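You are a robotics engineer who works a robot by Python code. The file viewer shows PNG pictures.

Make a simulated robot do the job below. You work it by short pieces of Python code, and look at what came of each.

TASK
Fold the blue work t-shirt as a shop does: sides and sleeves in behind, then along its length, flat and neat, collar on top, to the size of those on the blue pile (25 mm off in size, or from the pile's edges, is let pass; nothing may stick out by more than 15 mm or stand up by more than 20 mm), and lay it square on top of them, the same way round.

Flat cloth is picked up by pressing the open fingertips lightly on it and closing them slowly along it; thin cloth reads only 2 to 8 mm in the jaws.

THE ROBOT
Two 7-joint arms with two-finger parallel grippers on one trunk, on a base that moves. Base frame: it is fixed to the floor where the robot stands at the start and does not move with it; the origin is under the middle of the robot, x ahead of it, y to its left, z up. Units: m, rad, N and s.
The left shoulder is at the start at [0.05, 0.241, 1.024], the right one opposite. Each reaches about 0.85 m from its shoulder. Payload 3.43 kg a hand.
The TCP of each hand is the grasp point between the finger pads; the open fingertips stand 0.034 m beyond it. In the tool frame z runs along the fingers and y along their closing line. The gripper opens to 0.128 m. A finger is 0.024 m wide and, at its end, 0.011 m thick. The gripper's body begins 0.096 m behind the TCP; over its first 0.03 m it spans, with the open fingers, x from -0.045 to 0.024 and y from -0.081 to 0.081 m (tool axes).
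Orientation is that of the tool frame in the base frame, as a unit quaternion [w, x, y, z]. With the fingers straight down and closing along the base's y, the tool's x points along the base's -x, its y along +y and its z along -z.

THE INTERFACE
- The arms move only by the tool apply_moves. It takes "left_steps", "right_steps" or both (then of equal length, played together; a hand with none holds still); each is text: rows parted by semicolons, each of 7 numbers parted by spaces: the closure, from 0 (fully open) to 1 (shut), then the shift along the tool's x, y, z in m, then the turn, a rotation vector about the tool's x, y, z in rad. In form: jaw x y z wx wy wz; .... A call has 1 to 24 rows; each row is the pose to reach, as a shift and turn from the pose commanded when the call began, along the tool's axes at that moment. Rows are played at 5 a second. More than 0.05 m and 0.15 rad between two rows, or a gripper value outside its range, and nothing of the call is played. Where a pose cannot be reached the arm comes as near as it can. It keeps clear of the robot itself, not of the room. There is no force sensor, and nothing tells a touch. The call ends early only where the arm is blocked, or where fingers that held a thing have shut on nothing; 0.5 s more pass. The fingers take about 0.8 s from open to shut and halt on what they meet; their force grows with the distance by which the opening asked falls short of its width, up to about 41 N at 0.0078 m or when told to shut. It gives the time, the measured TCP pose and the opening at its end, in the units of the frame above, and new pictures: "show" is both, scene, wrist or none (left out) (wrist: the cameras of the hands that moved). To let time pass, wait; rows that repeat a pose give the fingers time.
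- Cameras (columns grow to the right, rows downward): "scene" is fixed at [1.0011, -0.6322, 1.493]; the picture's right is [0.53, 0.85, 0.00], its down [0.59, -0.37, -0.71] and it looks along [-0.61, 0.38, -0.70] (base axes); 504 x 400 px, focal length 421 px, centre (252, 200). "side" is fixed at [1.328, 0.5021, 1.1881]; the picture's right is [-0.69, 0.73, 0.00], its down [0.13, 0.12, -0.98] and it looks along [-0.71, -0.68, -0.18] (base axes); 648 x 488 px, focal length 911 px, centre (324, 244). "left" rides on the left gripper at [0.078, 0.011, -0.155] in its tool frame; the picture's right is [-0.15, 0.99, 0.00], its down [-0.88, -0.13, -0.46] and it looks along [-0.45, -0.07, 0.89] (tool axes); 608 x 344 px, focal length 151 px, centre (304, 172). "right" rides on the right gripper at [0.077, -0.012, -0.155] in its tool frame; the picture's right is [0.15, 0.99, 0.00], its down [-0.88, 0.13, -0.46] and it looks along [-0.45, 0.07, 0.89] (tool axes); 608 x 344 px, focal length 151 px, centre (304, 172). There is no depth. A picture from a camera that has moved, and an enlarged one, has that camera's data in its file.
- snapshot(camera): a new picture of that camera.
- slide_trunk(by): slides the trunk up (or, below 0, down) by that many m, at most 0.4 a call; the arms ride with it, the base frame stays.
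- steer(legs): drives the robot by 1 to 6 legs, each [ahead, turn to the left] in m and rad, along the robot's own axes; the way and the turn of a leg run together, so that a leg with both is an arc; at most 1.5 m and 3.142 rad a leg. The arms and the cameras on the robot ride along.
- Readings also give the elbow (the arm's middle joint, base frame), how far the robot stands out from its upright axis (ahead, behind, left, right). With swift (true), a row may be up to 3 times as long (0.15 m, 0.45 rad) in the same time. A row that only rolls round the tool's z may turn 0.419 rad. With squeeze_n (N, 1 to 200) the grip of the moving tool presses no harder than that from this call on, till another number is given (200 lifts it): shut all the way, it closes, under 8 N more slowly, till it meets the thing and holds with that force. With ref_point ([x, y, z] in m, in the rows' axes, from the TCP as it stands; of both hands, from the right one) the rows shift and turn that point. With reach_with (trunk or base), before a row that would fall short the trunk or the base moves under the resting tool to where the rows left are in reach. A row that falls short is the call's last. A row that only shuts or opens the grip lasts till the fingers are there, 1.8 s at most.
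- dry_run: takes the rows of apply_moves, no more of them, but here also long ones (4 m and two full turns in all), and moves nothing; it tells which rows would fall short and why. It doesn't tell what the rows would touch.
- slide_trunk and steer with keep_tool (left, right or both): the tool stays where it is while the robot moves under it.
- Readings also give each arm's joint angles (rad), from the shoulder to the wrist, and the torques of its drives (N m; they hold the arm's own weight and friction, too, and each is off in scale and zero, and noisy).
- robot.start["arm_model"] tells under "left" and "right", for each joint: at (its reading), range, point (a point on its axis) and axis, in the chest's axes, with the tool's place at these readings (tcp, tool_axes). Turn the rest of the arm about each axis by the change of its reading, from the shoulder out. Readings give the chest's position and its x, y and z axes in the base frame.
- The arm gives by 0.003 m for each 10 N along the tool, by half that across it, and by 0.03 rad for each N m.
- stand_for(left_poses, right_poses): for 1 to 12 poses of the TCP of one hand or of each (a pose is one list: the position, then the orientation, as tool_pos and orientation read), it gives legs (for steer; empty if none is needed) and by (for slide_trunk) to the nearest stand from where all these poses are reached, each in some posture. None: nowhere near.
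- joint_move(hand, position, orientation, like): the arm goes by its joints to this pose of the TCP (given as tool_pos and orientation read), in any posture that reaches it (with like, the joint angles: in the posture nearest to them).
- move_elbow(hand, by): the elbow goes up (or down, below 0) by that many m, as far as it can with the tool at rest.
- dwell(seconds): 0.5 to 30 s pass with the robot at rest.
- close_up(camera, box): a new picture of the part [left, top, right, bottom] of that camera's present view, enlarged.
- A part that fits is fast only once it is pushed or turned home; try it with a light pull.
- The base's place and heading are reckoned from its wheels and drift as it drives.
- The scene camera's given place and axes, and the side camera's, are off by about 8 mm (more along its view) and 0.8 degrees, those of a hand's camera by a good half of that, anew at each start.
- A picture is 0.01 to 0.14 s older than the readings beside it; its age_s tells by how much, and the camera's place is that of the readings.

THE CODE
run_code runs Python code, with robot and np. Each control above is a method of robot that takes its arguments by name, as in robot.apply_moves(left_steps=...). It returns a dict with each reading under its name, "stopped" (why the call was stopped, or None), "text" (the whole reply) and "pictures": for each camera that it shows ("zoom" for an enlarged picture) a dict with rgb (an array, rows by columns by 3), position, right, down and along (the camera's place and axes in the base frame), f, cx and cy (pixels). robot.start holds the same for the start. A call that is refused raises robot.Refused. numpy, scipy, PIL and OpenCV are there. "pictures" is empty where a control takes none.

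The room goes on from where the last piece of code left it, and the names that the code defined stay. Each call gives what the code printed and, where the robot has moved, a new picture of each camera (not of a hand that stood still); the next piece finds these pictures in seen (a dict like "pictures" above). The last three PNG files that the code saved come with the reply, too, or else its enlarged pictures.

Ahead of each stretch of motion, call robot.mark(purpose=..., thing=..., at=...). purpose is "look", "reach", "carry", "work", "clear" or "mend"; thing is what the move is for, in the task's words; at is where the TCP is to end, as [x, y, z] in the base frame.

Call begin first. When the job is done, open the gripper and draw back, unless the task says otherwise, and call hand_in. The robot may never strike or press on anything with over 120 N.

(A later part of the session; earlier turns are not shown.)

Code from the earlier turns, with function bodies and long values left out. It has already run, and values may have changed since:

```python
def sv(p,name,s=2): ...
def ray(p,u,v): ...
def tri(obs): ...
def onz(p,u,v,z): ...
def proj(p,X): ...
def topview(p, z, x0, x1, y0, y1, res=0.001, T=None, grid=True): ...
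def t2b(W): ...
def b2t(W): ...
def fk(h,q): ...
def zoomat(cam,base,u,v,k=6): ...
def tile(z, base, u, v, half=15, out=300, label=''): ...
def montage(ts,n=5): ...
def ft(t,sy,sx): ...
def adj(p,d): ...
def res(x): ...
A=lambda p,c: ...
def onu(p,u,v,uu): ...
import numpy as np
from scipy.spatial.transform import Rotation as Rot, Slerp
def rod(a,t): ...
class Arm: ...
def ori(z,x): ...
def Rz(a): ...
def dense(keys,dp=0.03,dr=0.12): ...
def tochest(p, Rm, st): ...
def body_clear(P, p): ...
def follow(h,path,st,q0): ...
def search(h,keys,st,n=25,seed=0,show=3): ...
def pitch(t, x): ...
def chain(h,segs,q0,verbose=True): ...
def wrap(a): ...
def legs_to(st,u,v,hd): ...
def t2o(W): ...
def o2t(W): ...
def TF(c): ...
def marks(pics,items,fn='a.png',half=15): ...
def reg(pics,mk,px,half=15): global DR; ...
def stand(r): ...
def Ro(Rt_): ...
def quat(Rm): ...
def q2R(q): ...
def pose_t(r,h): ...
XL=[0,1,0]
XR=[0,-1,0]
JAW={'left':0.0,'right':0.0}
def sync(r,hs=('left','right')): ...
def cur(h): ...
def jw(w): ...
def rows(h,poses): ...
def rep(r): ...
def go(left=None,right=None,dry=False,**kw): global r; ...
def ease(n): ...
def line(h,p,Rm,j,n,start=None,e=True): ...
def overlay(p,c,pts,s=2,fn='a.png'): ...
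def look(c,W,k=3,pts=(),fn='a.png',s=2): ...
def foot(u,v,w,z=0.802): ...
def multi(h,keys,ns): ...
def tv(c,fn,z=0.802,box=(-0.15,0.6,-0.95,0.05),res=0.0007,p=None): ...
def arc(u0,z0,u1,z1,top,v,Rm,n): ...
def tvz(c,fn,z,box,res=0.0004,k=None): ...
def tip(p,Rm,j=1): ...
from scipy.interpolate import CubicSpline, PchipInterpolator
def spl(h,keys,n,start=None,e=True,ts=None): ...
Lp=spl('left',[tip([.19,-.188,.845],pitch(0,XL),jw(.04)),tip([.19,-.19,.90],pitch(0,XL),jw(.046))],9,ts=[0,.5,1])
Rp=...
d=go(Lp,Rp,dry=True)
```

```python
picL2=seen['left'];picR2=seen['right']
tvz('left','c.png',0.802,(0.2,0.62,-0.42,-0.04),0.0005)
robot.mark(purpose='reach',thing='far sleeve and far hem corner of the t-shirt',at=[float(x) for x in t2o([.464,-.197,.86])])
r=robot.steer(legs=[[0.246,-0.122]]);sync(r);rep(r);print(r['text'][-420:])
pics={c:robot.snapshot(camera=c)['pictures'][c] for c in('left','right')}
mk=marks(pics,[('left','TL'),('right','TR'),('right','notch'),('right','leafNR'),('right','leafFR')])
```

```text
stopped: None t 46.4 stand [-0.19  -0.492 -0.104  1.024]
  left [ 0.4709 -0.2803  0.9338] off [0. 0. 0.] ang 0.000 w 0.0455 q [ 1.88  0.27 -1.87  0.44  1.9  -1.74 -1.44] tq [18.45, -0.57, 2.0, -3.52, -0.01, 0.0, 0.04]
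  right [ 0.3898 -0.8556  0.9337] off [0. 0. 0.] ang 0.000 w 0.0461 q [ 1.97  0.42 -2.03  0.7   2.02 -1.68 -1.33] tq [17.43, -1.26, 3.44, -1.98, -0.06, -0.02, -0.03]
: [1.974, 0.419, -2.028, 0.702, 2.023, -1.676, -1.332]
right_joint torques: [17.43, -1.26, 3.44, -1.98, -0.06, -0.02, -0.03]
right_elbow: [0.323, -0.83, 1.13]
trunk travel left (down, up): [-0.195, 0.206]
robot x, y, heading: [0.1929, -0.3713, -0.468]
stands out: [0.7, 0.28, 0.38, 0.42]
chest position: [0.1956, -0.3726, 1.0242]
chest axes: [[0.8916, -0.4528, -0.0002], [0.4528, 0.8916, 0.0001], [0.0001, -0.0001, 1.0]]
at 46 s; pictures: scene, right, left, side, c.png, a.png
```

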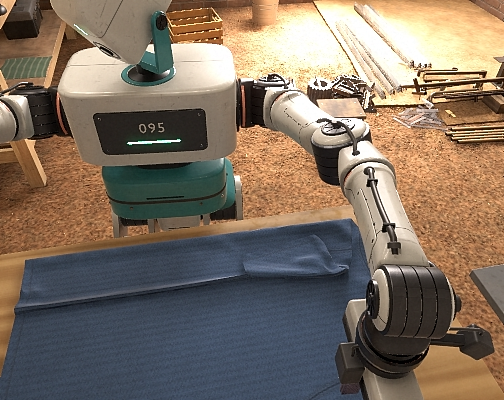

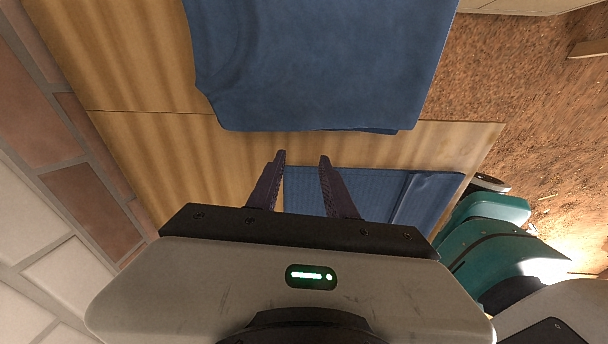

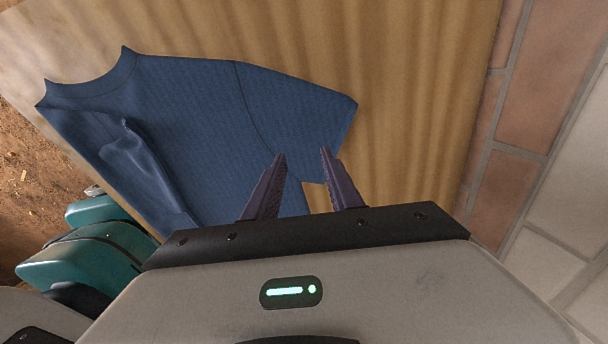

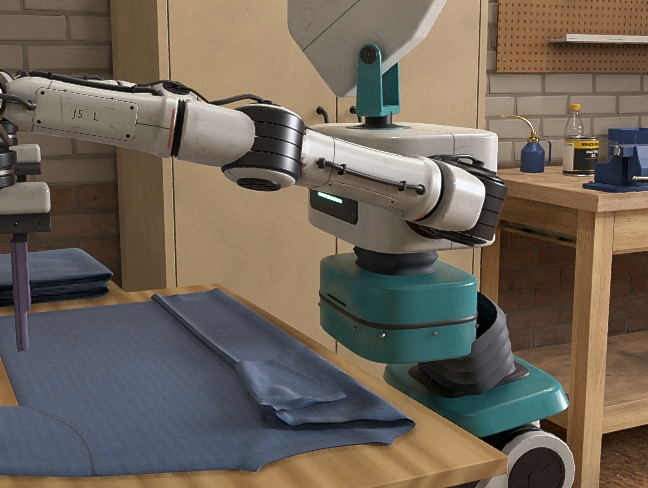

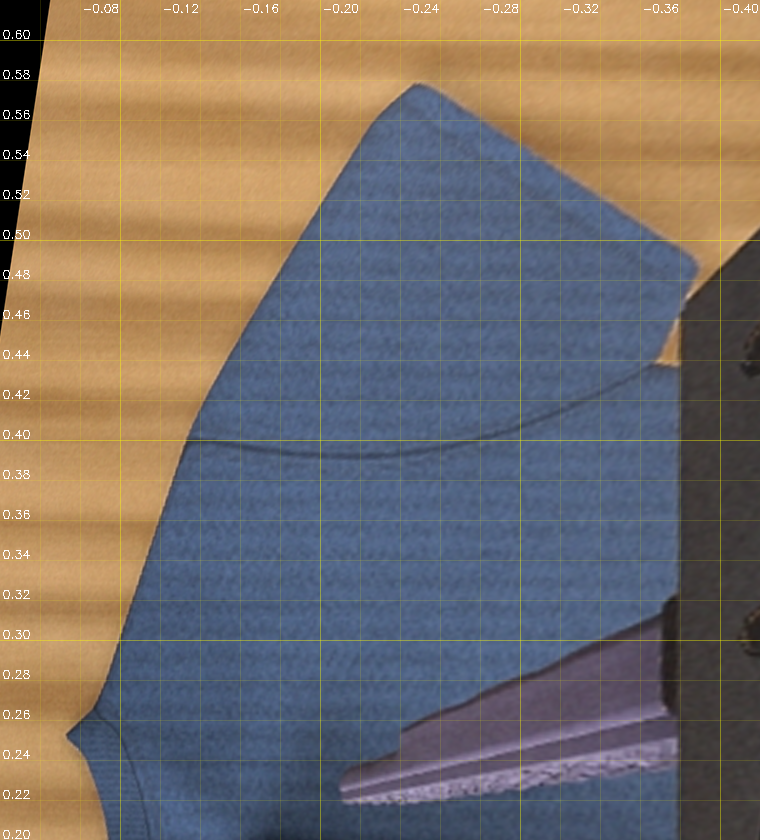

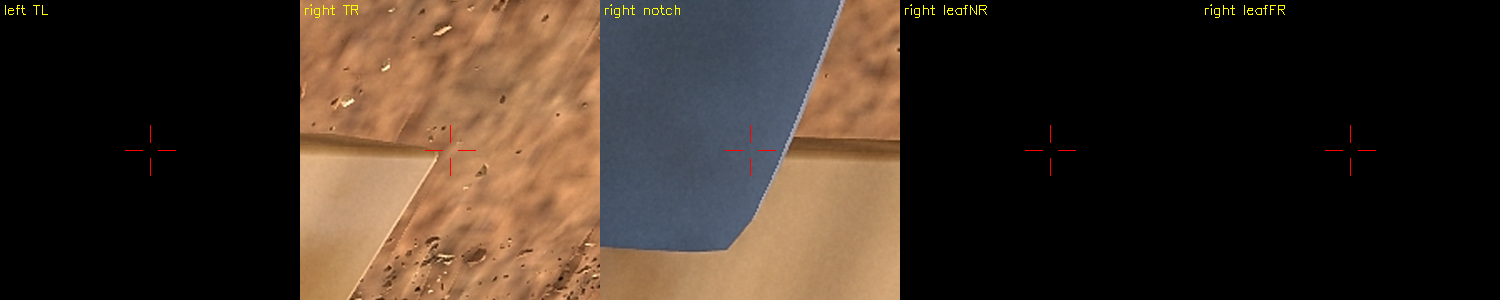

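```python
picR3=pics['right']
mk=marks(pics,[('left',(0.099,-0.0745,.8015)),('left',(0.253,-0.074,.8015)),('left',(0.401,-0.134,.8015)),('left',(0.438,-0.368,.8015)),('right','TR'),('right',(0.428,-0.7995,.802))])
```

```text
at 46 s; pictures: a.png
```

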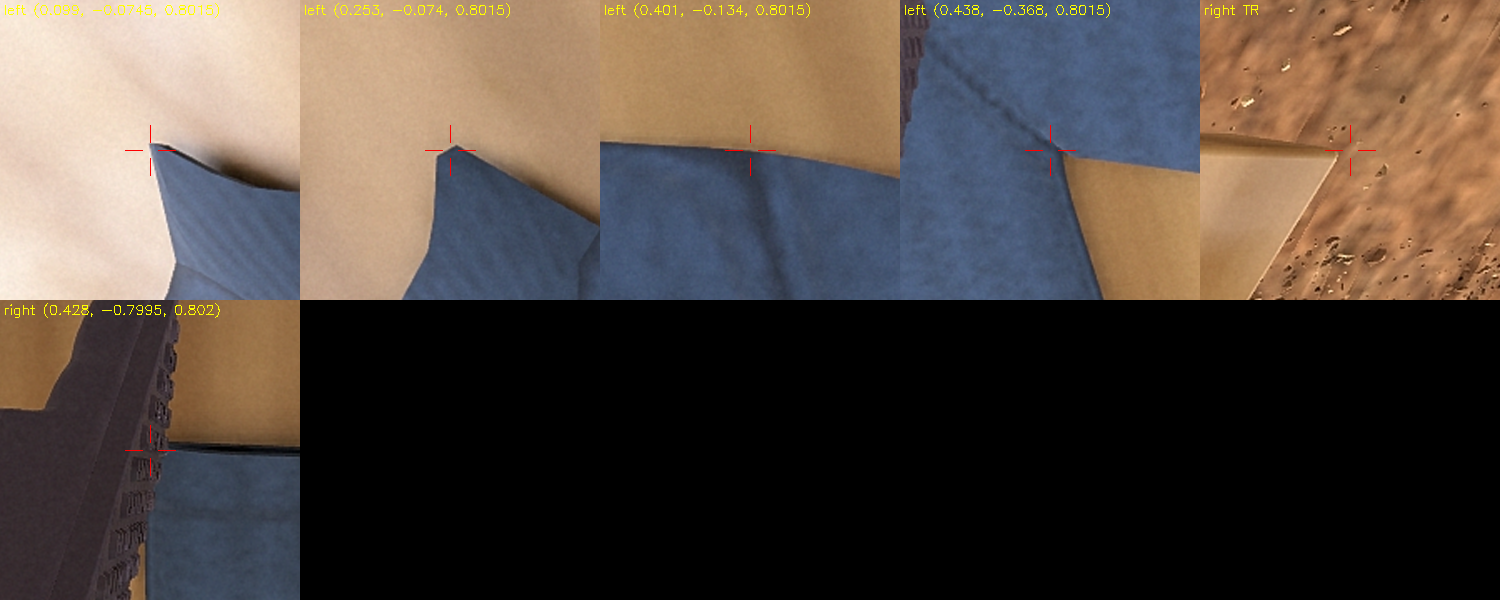

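```python
reg(pics,mk,[(150,144),(456,145),(750,150),(1064,155),(1338,155),(148,449)])
robot.mark(purpose='reach',thing='far sleeve and far hem corner of the t-shirt',at=[float(x) for x in t2o([.467,-.197,.834])])
Lp=spl('left',[([.467,-.20,.87],pitch(0,XL),jw(.046)),([.467,-.197,.834],pitch(0,XL),jw(.046))],9,ts=[0,.65,1])
Rp=spl('right',[([.417,-.781,.87],pitch(-3,XR),jw(.046)),([.418,-.779,.8335],pitch(-3,XR),jw(.046))],9,ts=[0,.65,1])
d=go(Lp,Rp,dry=True)
if 'every row' in d['text']:
    go(Lp,Rp)
    look('left',[.467,-.197,.8],3,[],'a.png');look('right',[.416,-.779,.8],3,[],'b.png')
```

```text
drift [-0.0015 -0.0083 -0.0137] res [ 0.3  0.1 -0.1 -0.   0.6 -0.4 -1.  -0.7  0.6 -0.3 -0.2  0.2]
every row is in reach
stopped: None t 48.7 stand [-0.191 -0.492 -0.104  1.025]
  left [ 0.4674 -0.1969  0.8372] off [0.3992 0.1122 3.2   ] ang 0.006 w 0.0455 q [ 1.76  0.53 -1.9   0.68  1.86 -1.55 -1.34] tq [14.68, -1.72, 1.85, -3.08, 0.04, -0.06, -0.05]
  right [ 0.4184 -0.7791  0.8357] off [ 0.4179 -0.0779  2.2   ] ang 0.004 w 0.0461 q [ 1.74  0.21 -1.96  0.52  1.97 -1.59 -1.4 ] tq [16.52, 0.11, 2.41, -1.07, -0.03, 0.0, 0.11]
at 49 s; pictures: scene, right, left, side, a.png, b.png
```

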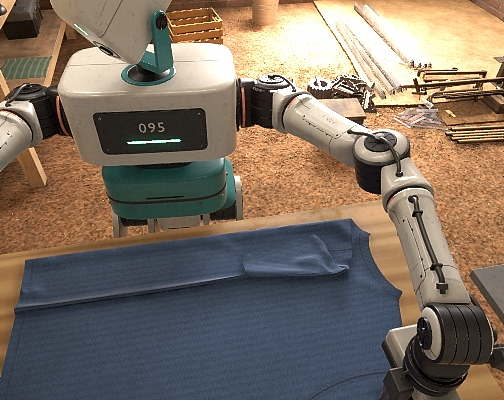

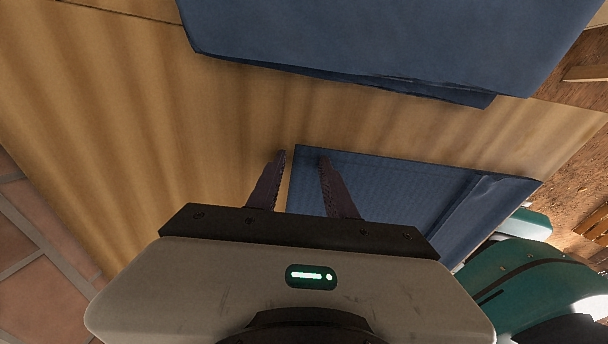

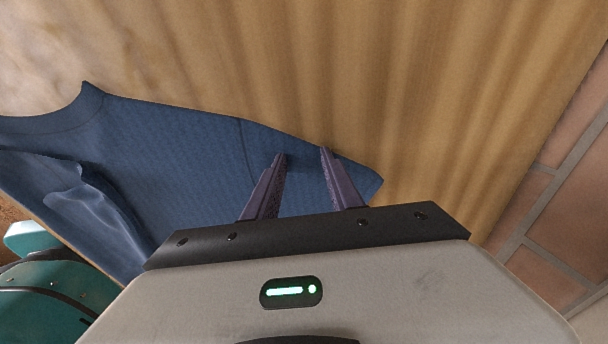

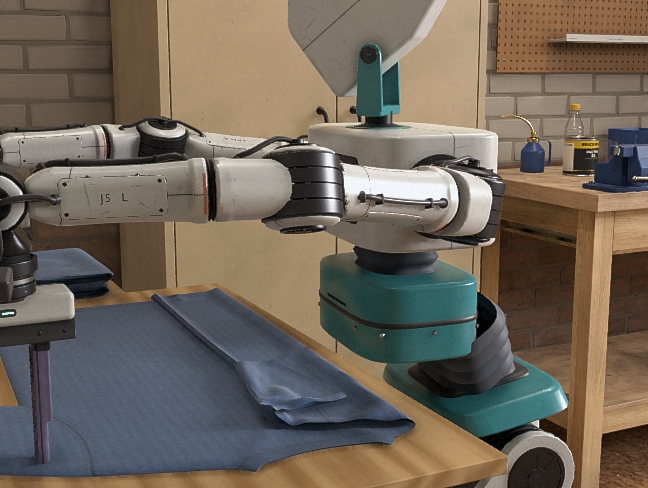

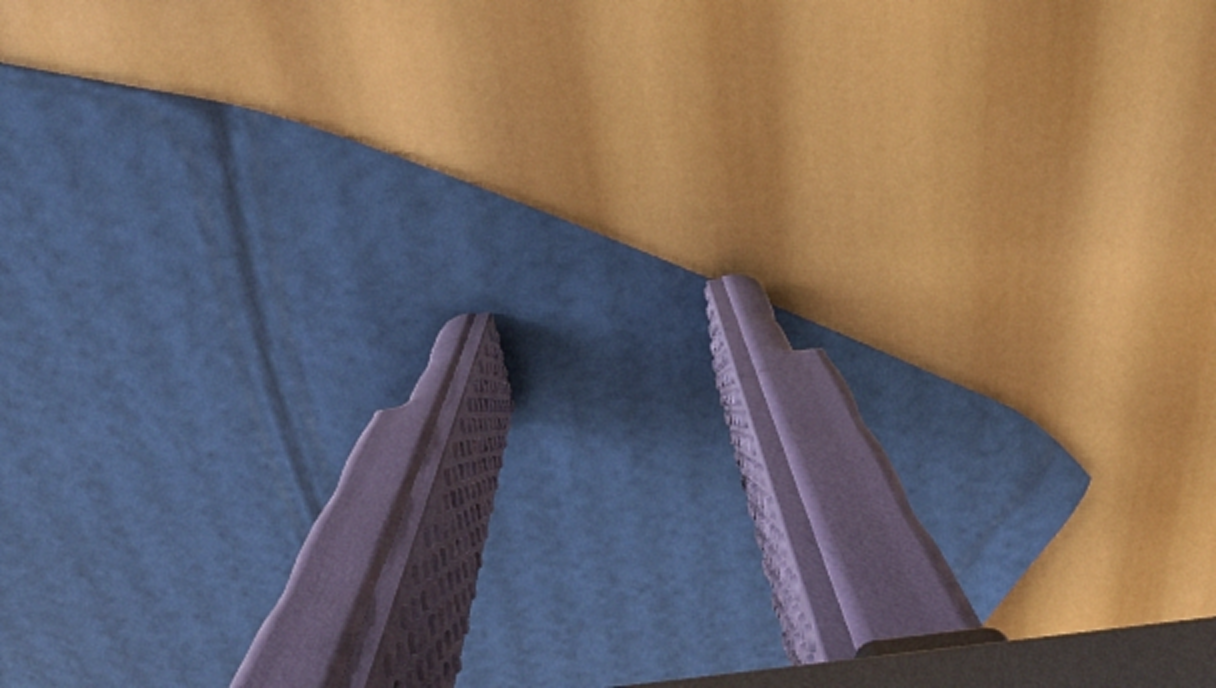

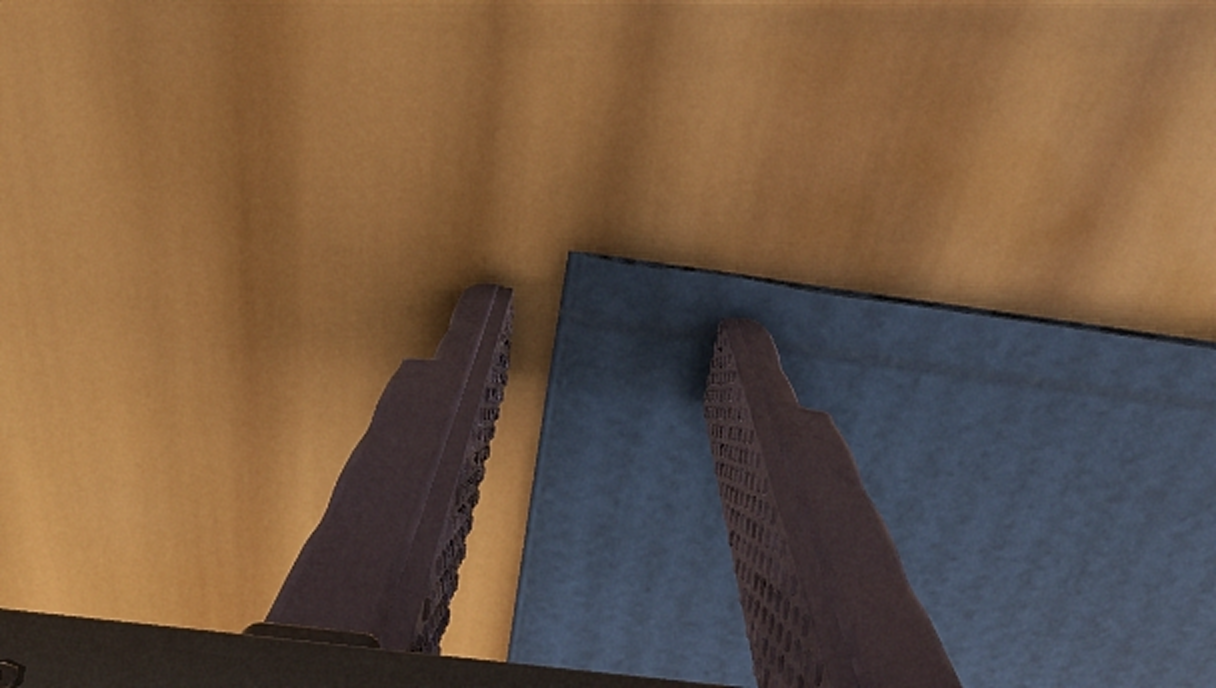

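```python
robot.mark(purpose='work',thing='pinch the far side of the t-shirt',at=[float(x) for x in t2o([.446,-.197,.834])])
n=10;Lp=[];Rp=[]
for k in range(1,n+1):
    a=k/n;w=.046*(1-a)
    Lp.append(([.467-.021*a,-.197,.8345],pitch(0,XL),jw(w)))
    Rp.append(tip([.4162-.021*a,-.779,.7995+.0005*a],pitch(-3-3*a,XR),jw(w)))
go(Lp+Lp[-1:],Rp+Rp[-1:])
look('left',[.447,-.197,.8],3,[],'a.png');look('right',[.396,-.779,.8],3,[],'b.png');
```

```text
stopped: None t 51.0 stand [-0.191 -0.492 -0.104  1.024]
  left [ 0.4474 -0.1974  0.8372] off [ 1.4468 -0.3677  2.7   ] ang 0.004 w 0.0048 q [ 1.8   0.63 -1.9   0.89  1.84 -1.53 -1.24] tq [14.61, -1.2, 2.72, -2.92, 0.03, -0.4, 0.05]
  right [ 0.3997 -0.779   0.8359] off [0.9828 0.0372 2.0863] ang 0.005 w 0.0062 q [ 1.78  0.24 -2.02  0.62  2.03 -1.61 -1.36] tq [15.14, -0.88, 2.38, -1.75, 0.04, -0.28, -0.05]
at 51 s; pictures: scene, right, left, side, a.png, b.png
```

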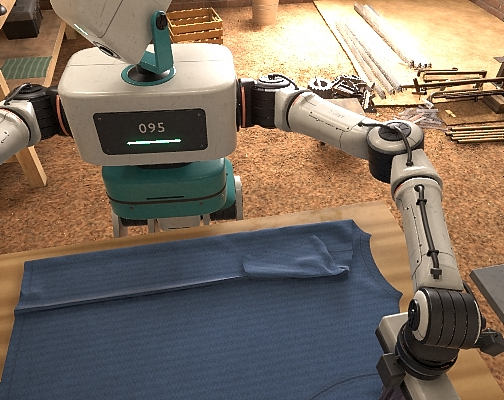

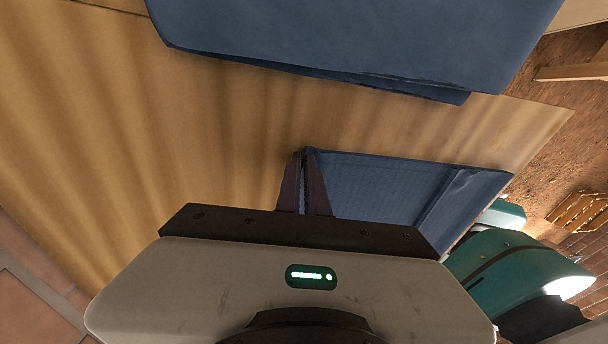

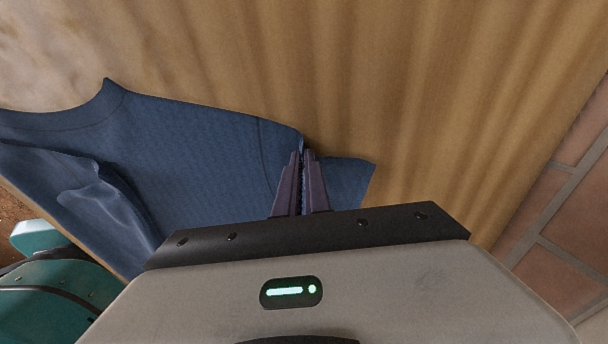

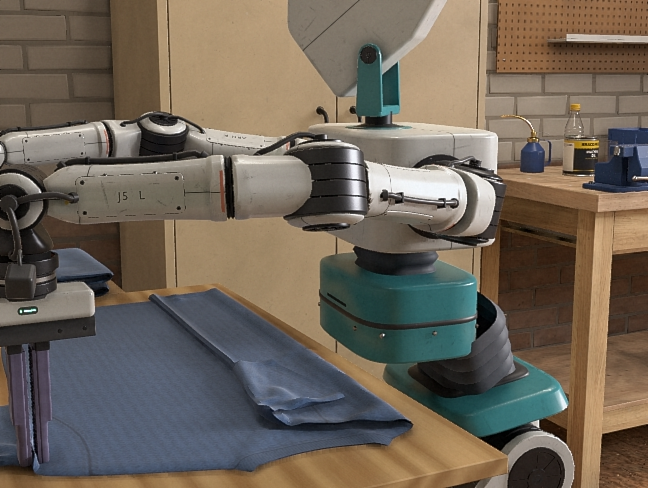

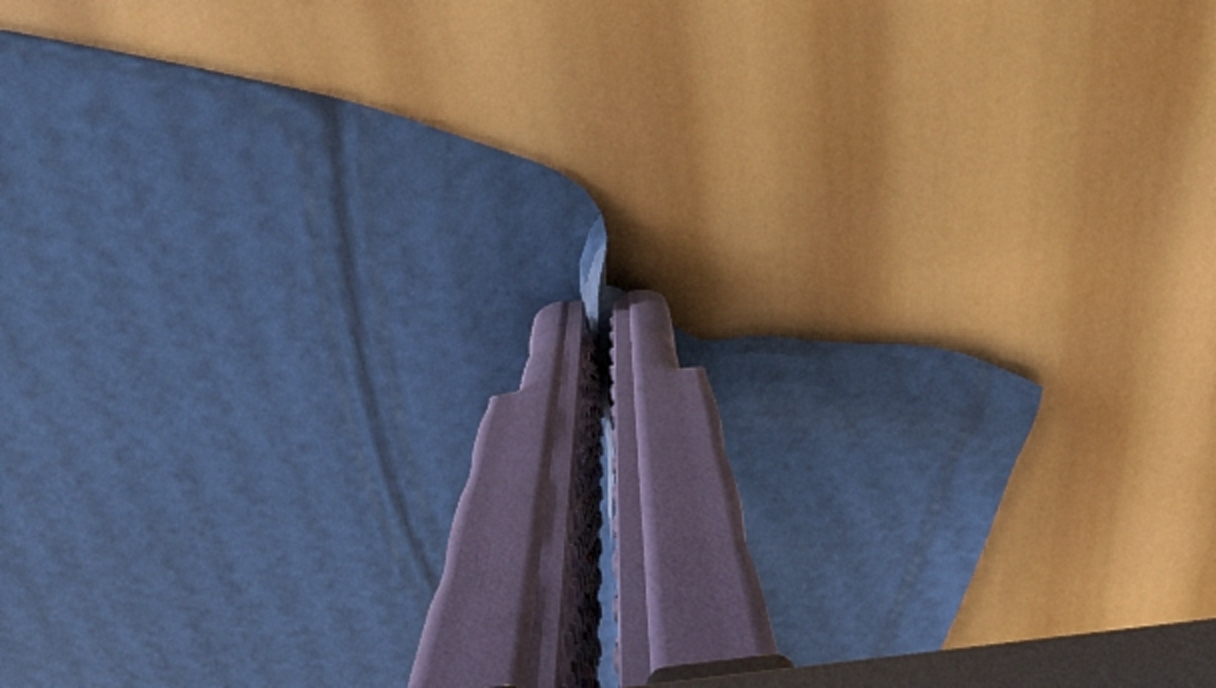

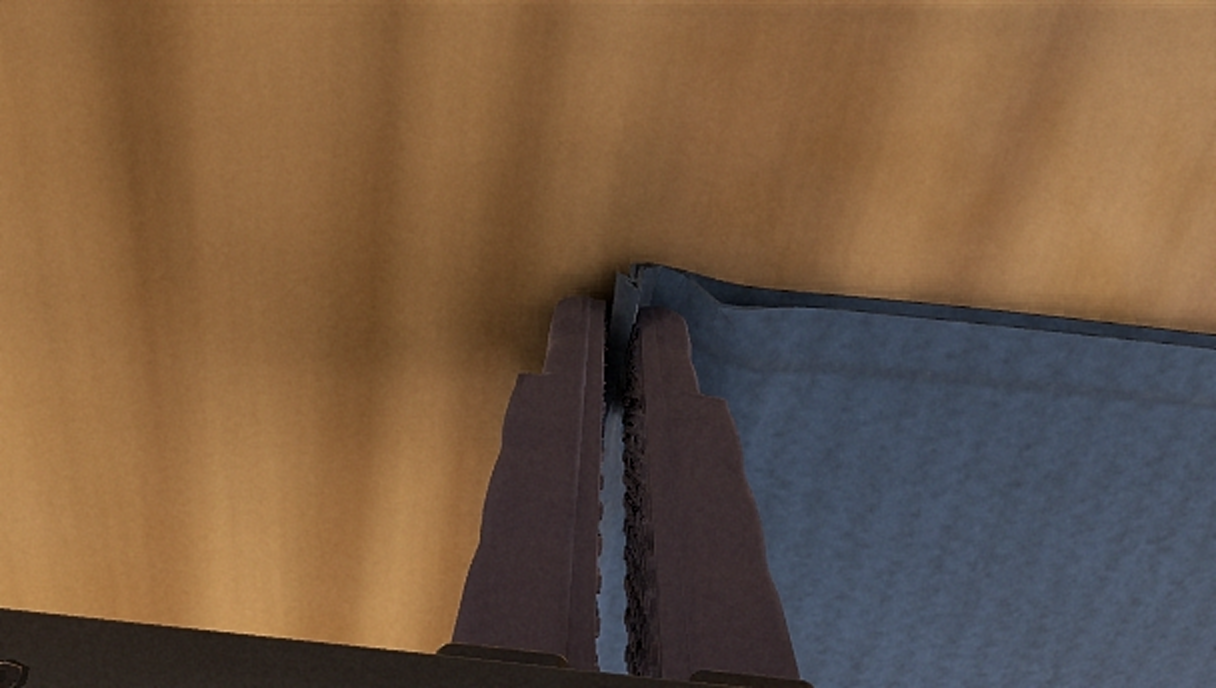

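```python
robot.mark(purpose='work',thing='fold the far side and sleeve in',at=[float(x) for x in t2o([.21,-.197,.855])])
def arcpts(uc,Rr,v0,v1,a1,t0,t1,X,n):
    out=[]
    for a in ease(n):
        ang=np.radians(a1)*a;out.append(tip([uc+Rr*np.cos(ang),v0+(v1-v0)*a,.803+Rr*.97*np.sin(ang)],pitch(t0+(t1-t0)*a,X)))
    return out
Lp=arcpts(.318,.128,-.197,-.202,66,0,22,XL,8);Rp=arcpts(.305,.090,-.779,-.784,56,-6,22,XR,8)
d=go(Lp,Rp,dry=True)
if 'every row' in d['text']:
    go(Lp,Rp)
    r=robot.steer(legs=[[-0.10,0]]);sync(r);rep(r)
    look('side',[.25,-.3,.86],1.6,[],'a.png');tvz('scene','b.png',0.805,(-0.02,0.46,-0.84,-0.04),0.0006)
```

```text
every row is in reach
stopped: None t 53.2 stand [-0.19  -0.492 -0.104  1.024]
  left [ 0.3579 -0.2023  0.9476] off [ 0.5376 -0.2875 -0.3501] ang 0.005 w 0.0046 q [ 2.19  1.08 -1.9   1.79  1.62 -1.46 -0.79] tq [11.33, -4.74, 5.37, -3.65, -0.24, 0.16, -0.04]
  right [ 0.3428 -0.7837  0.9066] off [ 0.2513  0.343  -0.2992] ang 0.004 w 0.0039 q [ 2.16  0.77 -2.06  1.69  1.72 -1.19 -0.82] tq [13.97, -2.74, 6.19, -2.18, -0.34, 0.16, -0.02]
stopped: None t 54.9 stand [-0.29  -0.482 -0.102  1.024]
  left [ 0.2578 -0.1912  0.9477] off [0. 0. 0.] ang 0.000 w 0.0046 q [ 2.18  1.08 -1.9   1.78  1.62 -1.46 -0.79] tq [12.06, -4.63, 5.79, -3.62, -0.28, 0.13, -0.06]
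  right [ 0.2437 -0.7728  0.907 ] off [0. 0. 0.] ang 0.000 w 0.0039 q [ 2.16  0.77 -2.06  1.69  1.71 -1.18 -0.81] tq [13.17, -2.72, 6.11, -2.0, -0.43, 0.32, 0.01]
at 56 s; pictures: scene, right, left, side, a.png, b.png
```

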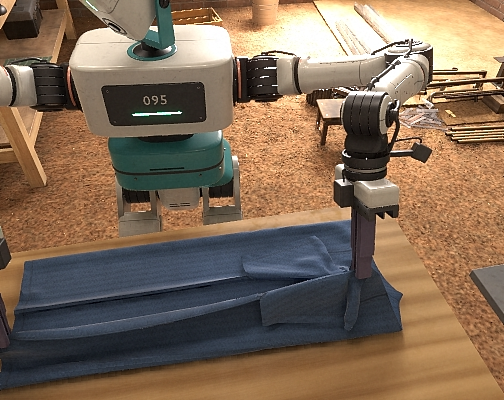

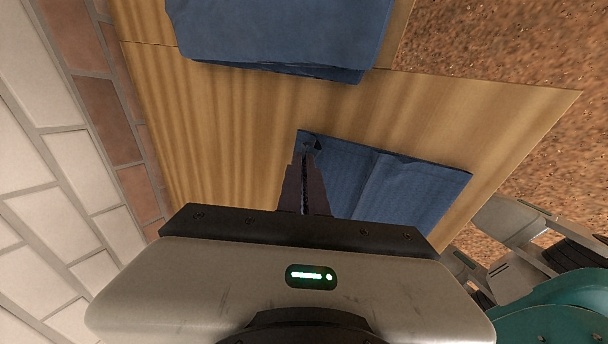

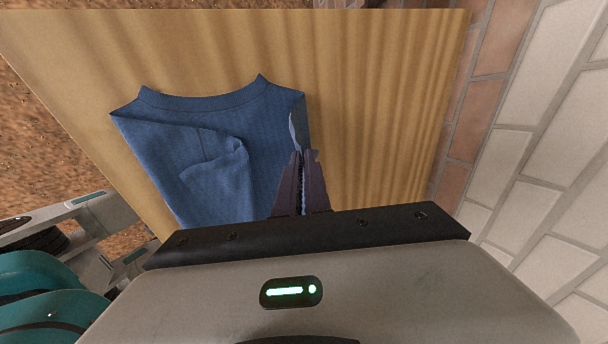

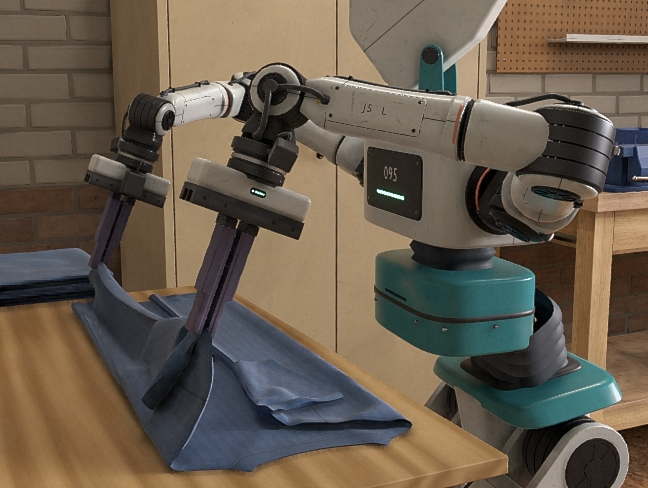

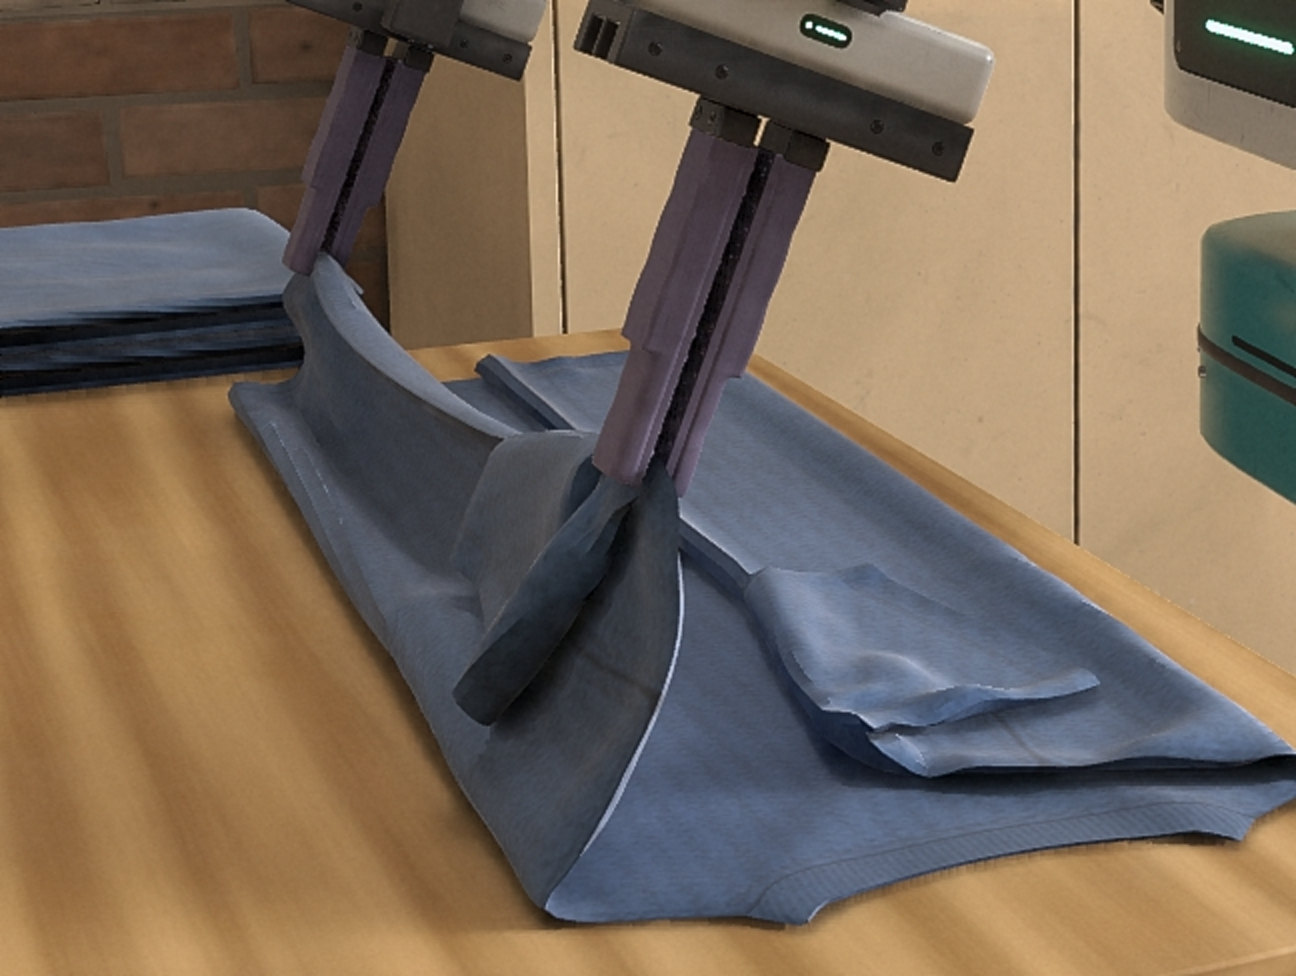

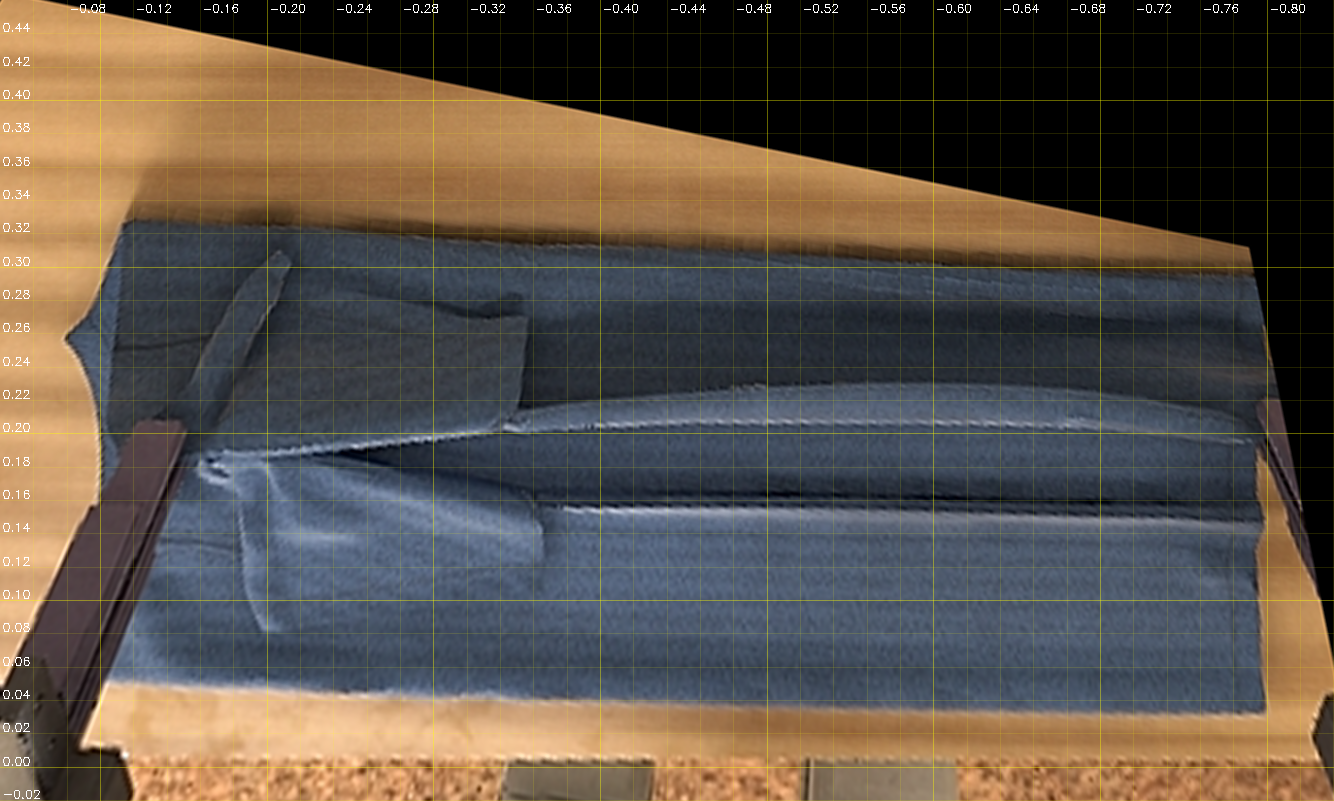

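```python
robot.mark(purpose='mend',thing='far fold of the t-shirt, too far in',at=[float(x) for x in t2o([.24,-.197,.87])])
Lp=spl('left',[tip([.345,-.196,.905],pitch(20,XL)),tip([.412,-.197,.865],pitch(15,XL))],8,ts=[0,.5,1])
Rp=spl('right',[tip([.32,-.778,.874],pitch(20,XR)),tip([.383,-.779,.835],pitch(15,XR))],8,ts=[0,.5,1])
L2=spl('left',[tip([.335,-.197,.875],pitch(30,XL)),tip([.262,-.197,.85],pitch(42,XL))],10,start=Lp[-1],ts=[0,.5,1])
R2=spl('right',[tip([.33,-.779,.842],pitch(30,XR)),tip([.275,-.779,.832],pitch(42,XR))],10,start=Rp[-1],ts=[0,.5,1])
d=go(Lp+L2,Rp+R2,dry=True)
if 'every row' in d['text']:
    go(Lp+L2,Rp+R2)
    look('side',[.25,-.3,.86],1.6,[],'a.png');tvz('scene','b.png',0.805,(-0.02,0.46,-0.84,-0.04),0.0006)
```

```text
every row is in reach
stopped: None t 59.8 stand [-0.29  -0.482 -0.102  1.025]
  left [ 0.2385 -0.197   0.8752] off [-0.7068  0.018  -0.0669] ang 0.004 w 0.0045 q [ 2.05  1.34 -2.    2.24  1.03 -1.16 -0.45] tq [9.01, -4.35, 5.21, -2.49, -0.51, 0.16, -0.02]
  right [ 0.2521 -0.7791  0.8568] off [-0.1754 -0.0701 -0.4669] ang 0.005 w 0.0039 q [ 2.05  0.94 -2.13  2.    1.07 -0.91 -0.4 ] tq [12.69, -2.46, 6.47, -1.31, -0.59, 0.08, -0.05]
at 61 s; pictures: scene, right, left, side, a.png, b.png
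```

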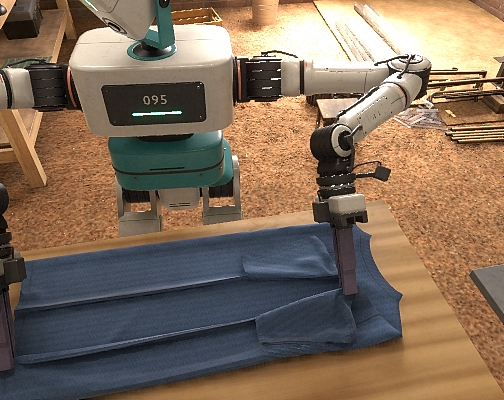

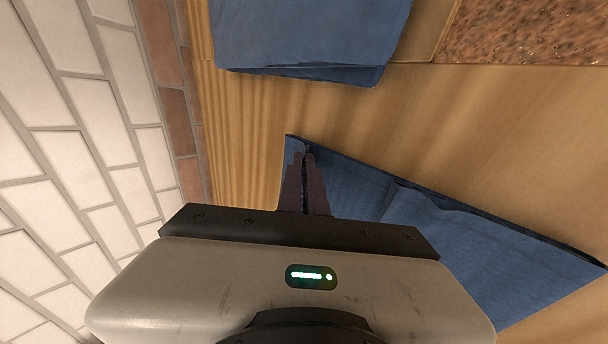

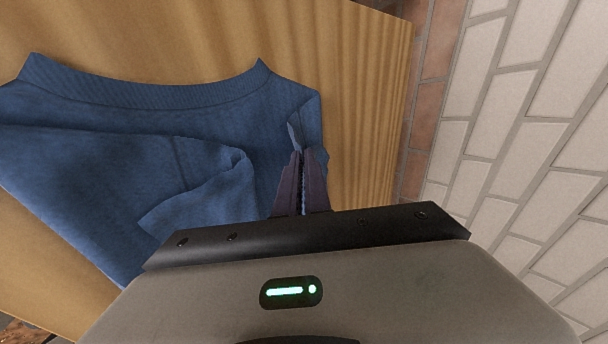

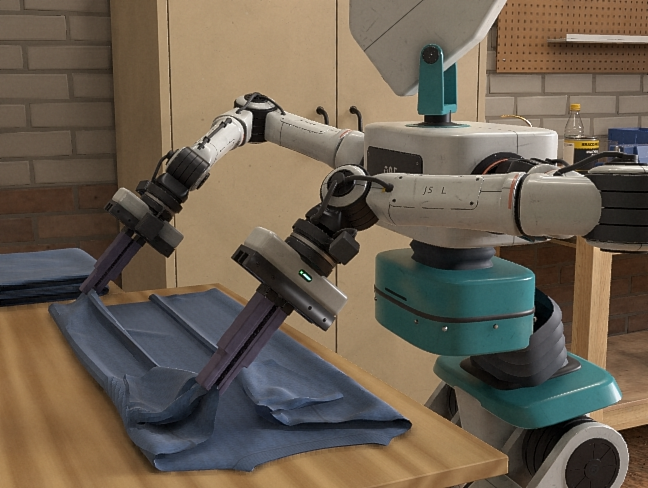

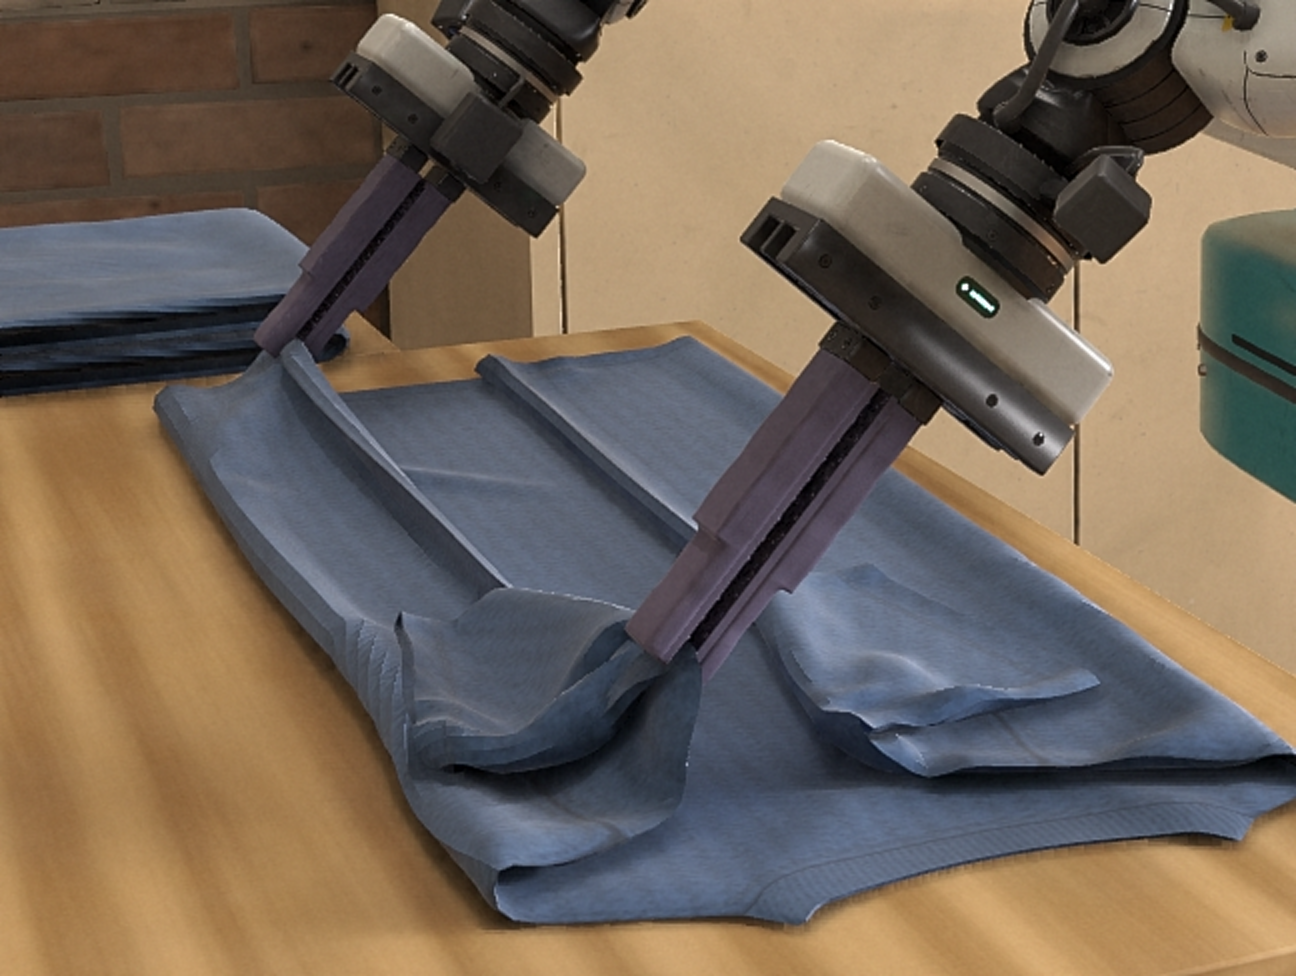

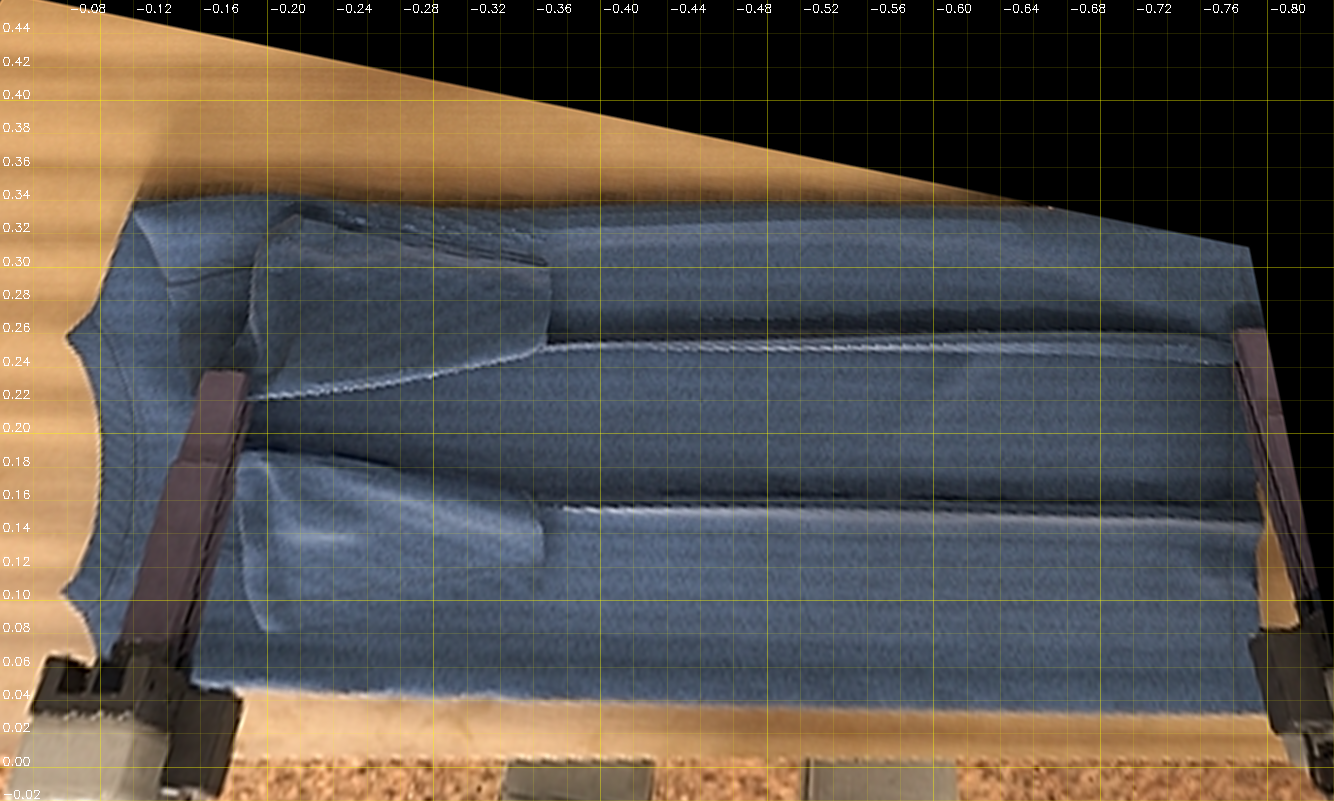

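```python
robot.mark(purpose='work',thing='lay the far side flat',at=[float(x) for x in t2o([.2,-.197,.855])])
Lp=spl('left',[tip([.218,-.197,.828],pitch(36,XL))],6)
Rp=spl('right',[tip([.234,-.779,.820],pitch(45,XR))],6)
d=go(Lp,Rp,dry=True)
if 'every row' in d['text']:
    go(Lp,Rp)
    look('side',[.25,-.3,.86],1.6,[],'a.png');tvz('scene','b.png',0.805,(-0.02,0.46,-0.84,-0.04),0.0006);tvz('right','c.png',0.805,(-0.02,0.4,-0.84,-0.6),0.0005)
```

```text
every row is in reach
stopped: None t 62.2 stand [-0.29  -0.482 -0.102  1.025]
  left [ 0.1978 -0.1973  0.8554] off [-0.2601 -0.3163 -0.1066] ang 0.002 w 0.0045 q [ 2.04  1.4  -1.99  2.32  1.11 -1.23 -0.46] tq [8.61, -4.49, 4.61, -2.28, -0.49, 0.2, 0.01]
  right [ 0.2094 -0.7792  0.8439] off [-0.5813 -0.1732 -0.1416] ang 0.002 w 0.0039 q [ 2.03  1.07 -2.15  2.2   0.86 -0.96 -0.26] tq [10.37, -2.9, 5.9, -0.95, -0.61, 0.12, -0.1]
at 62 s; pictures: scene, right, left, side, a.png, b.png, c.png
```

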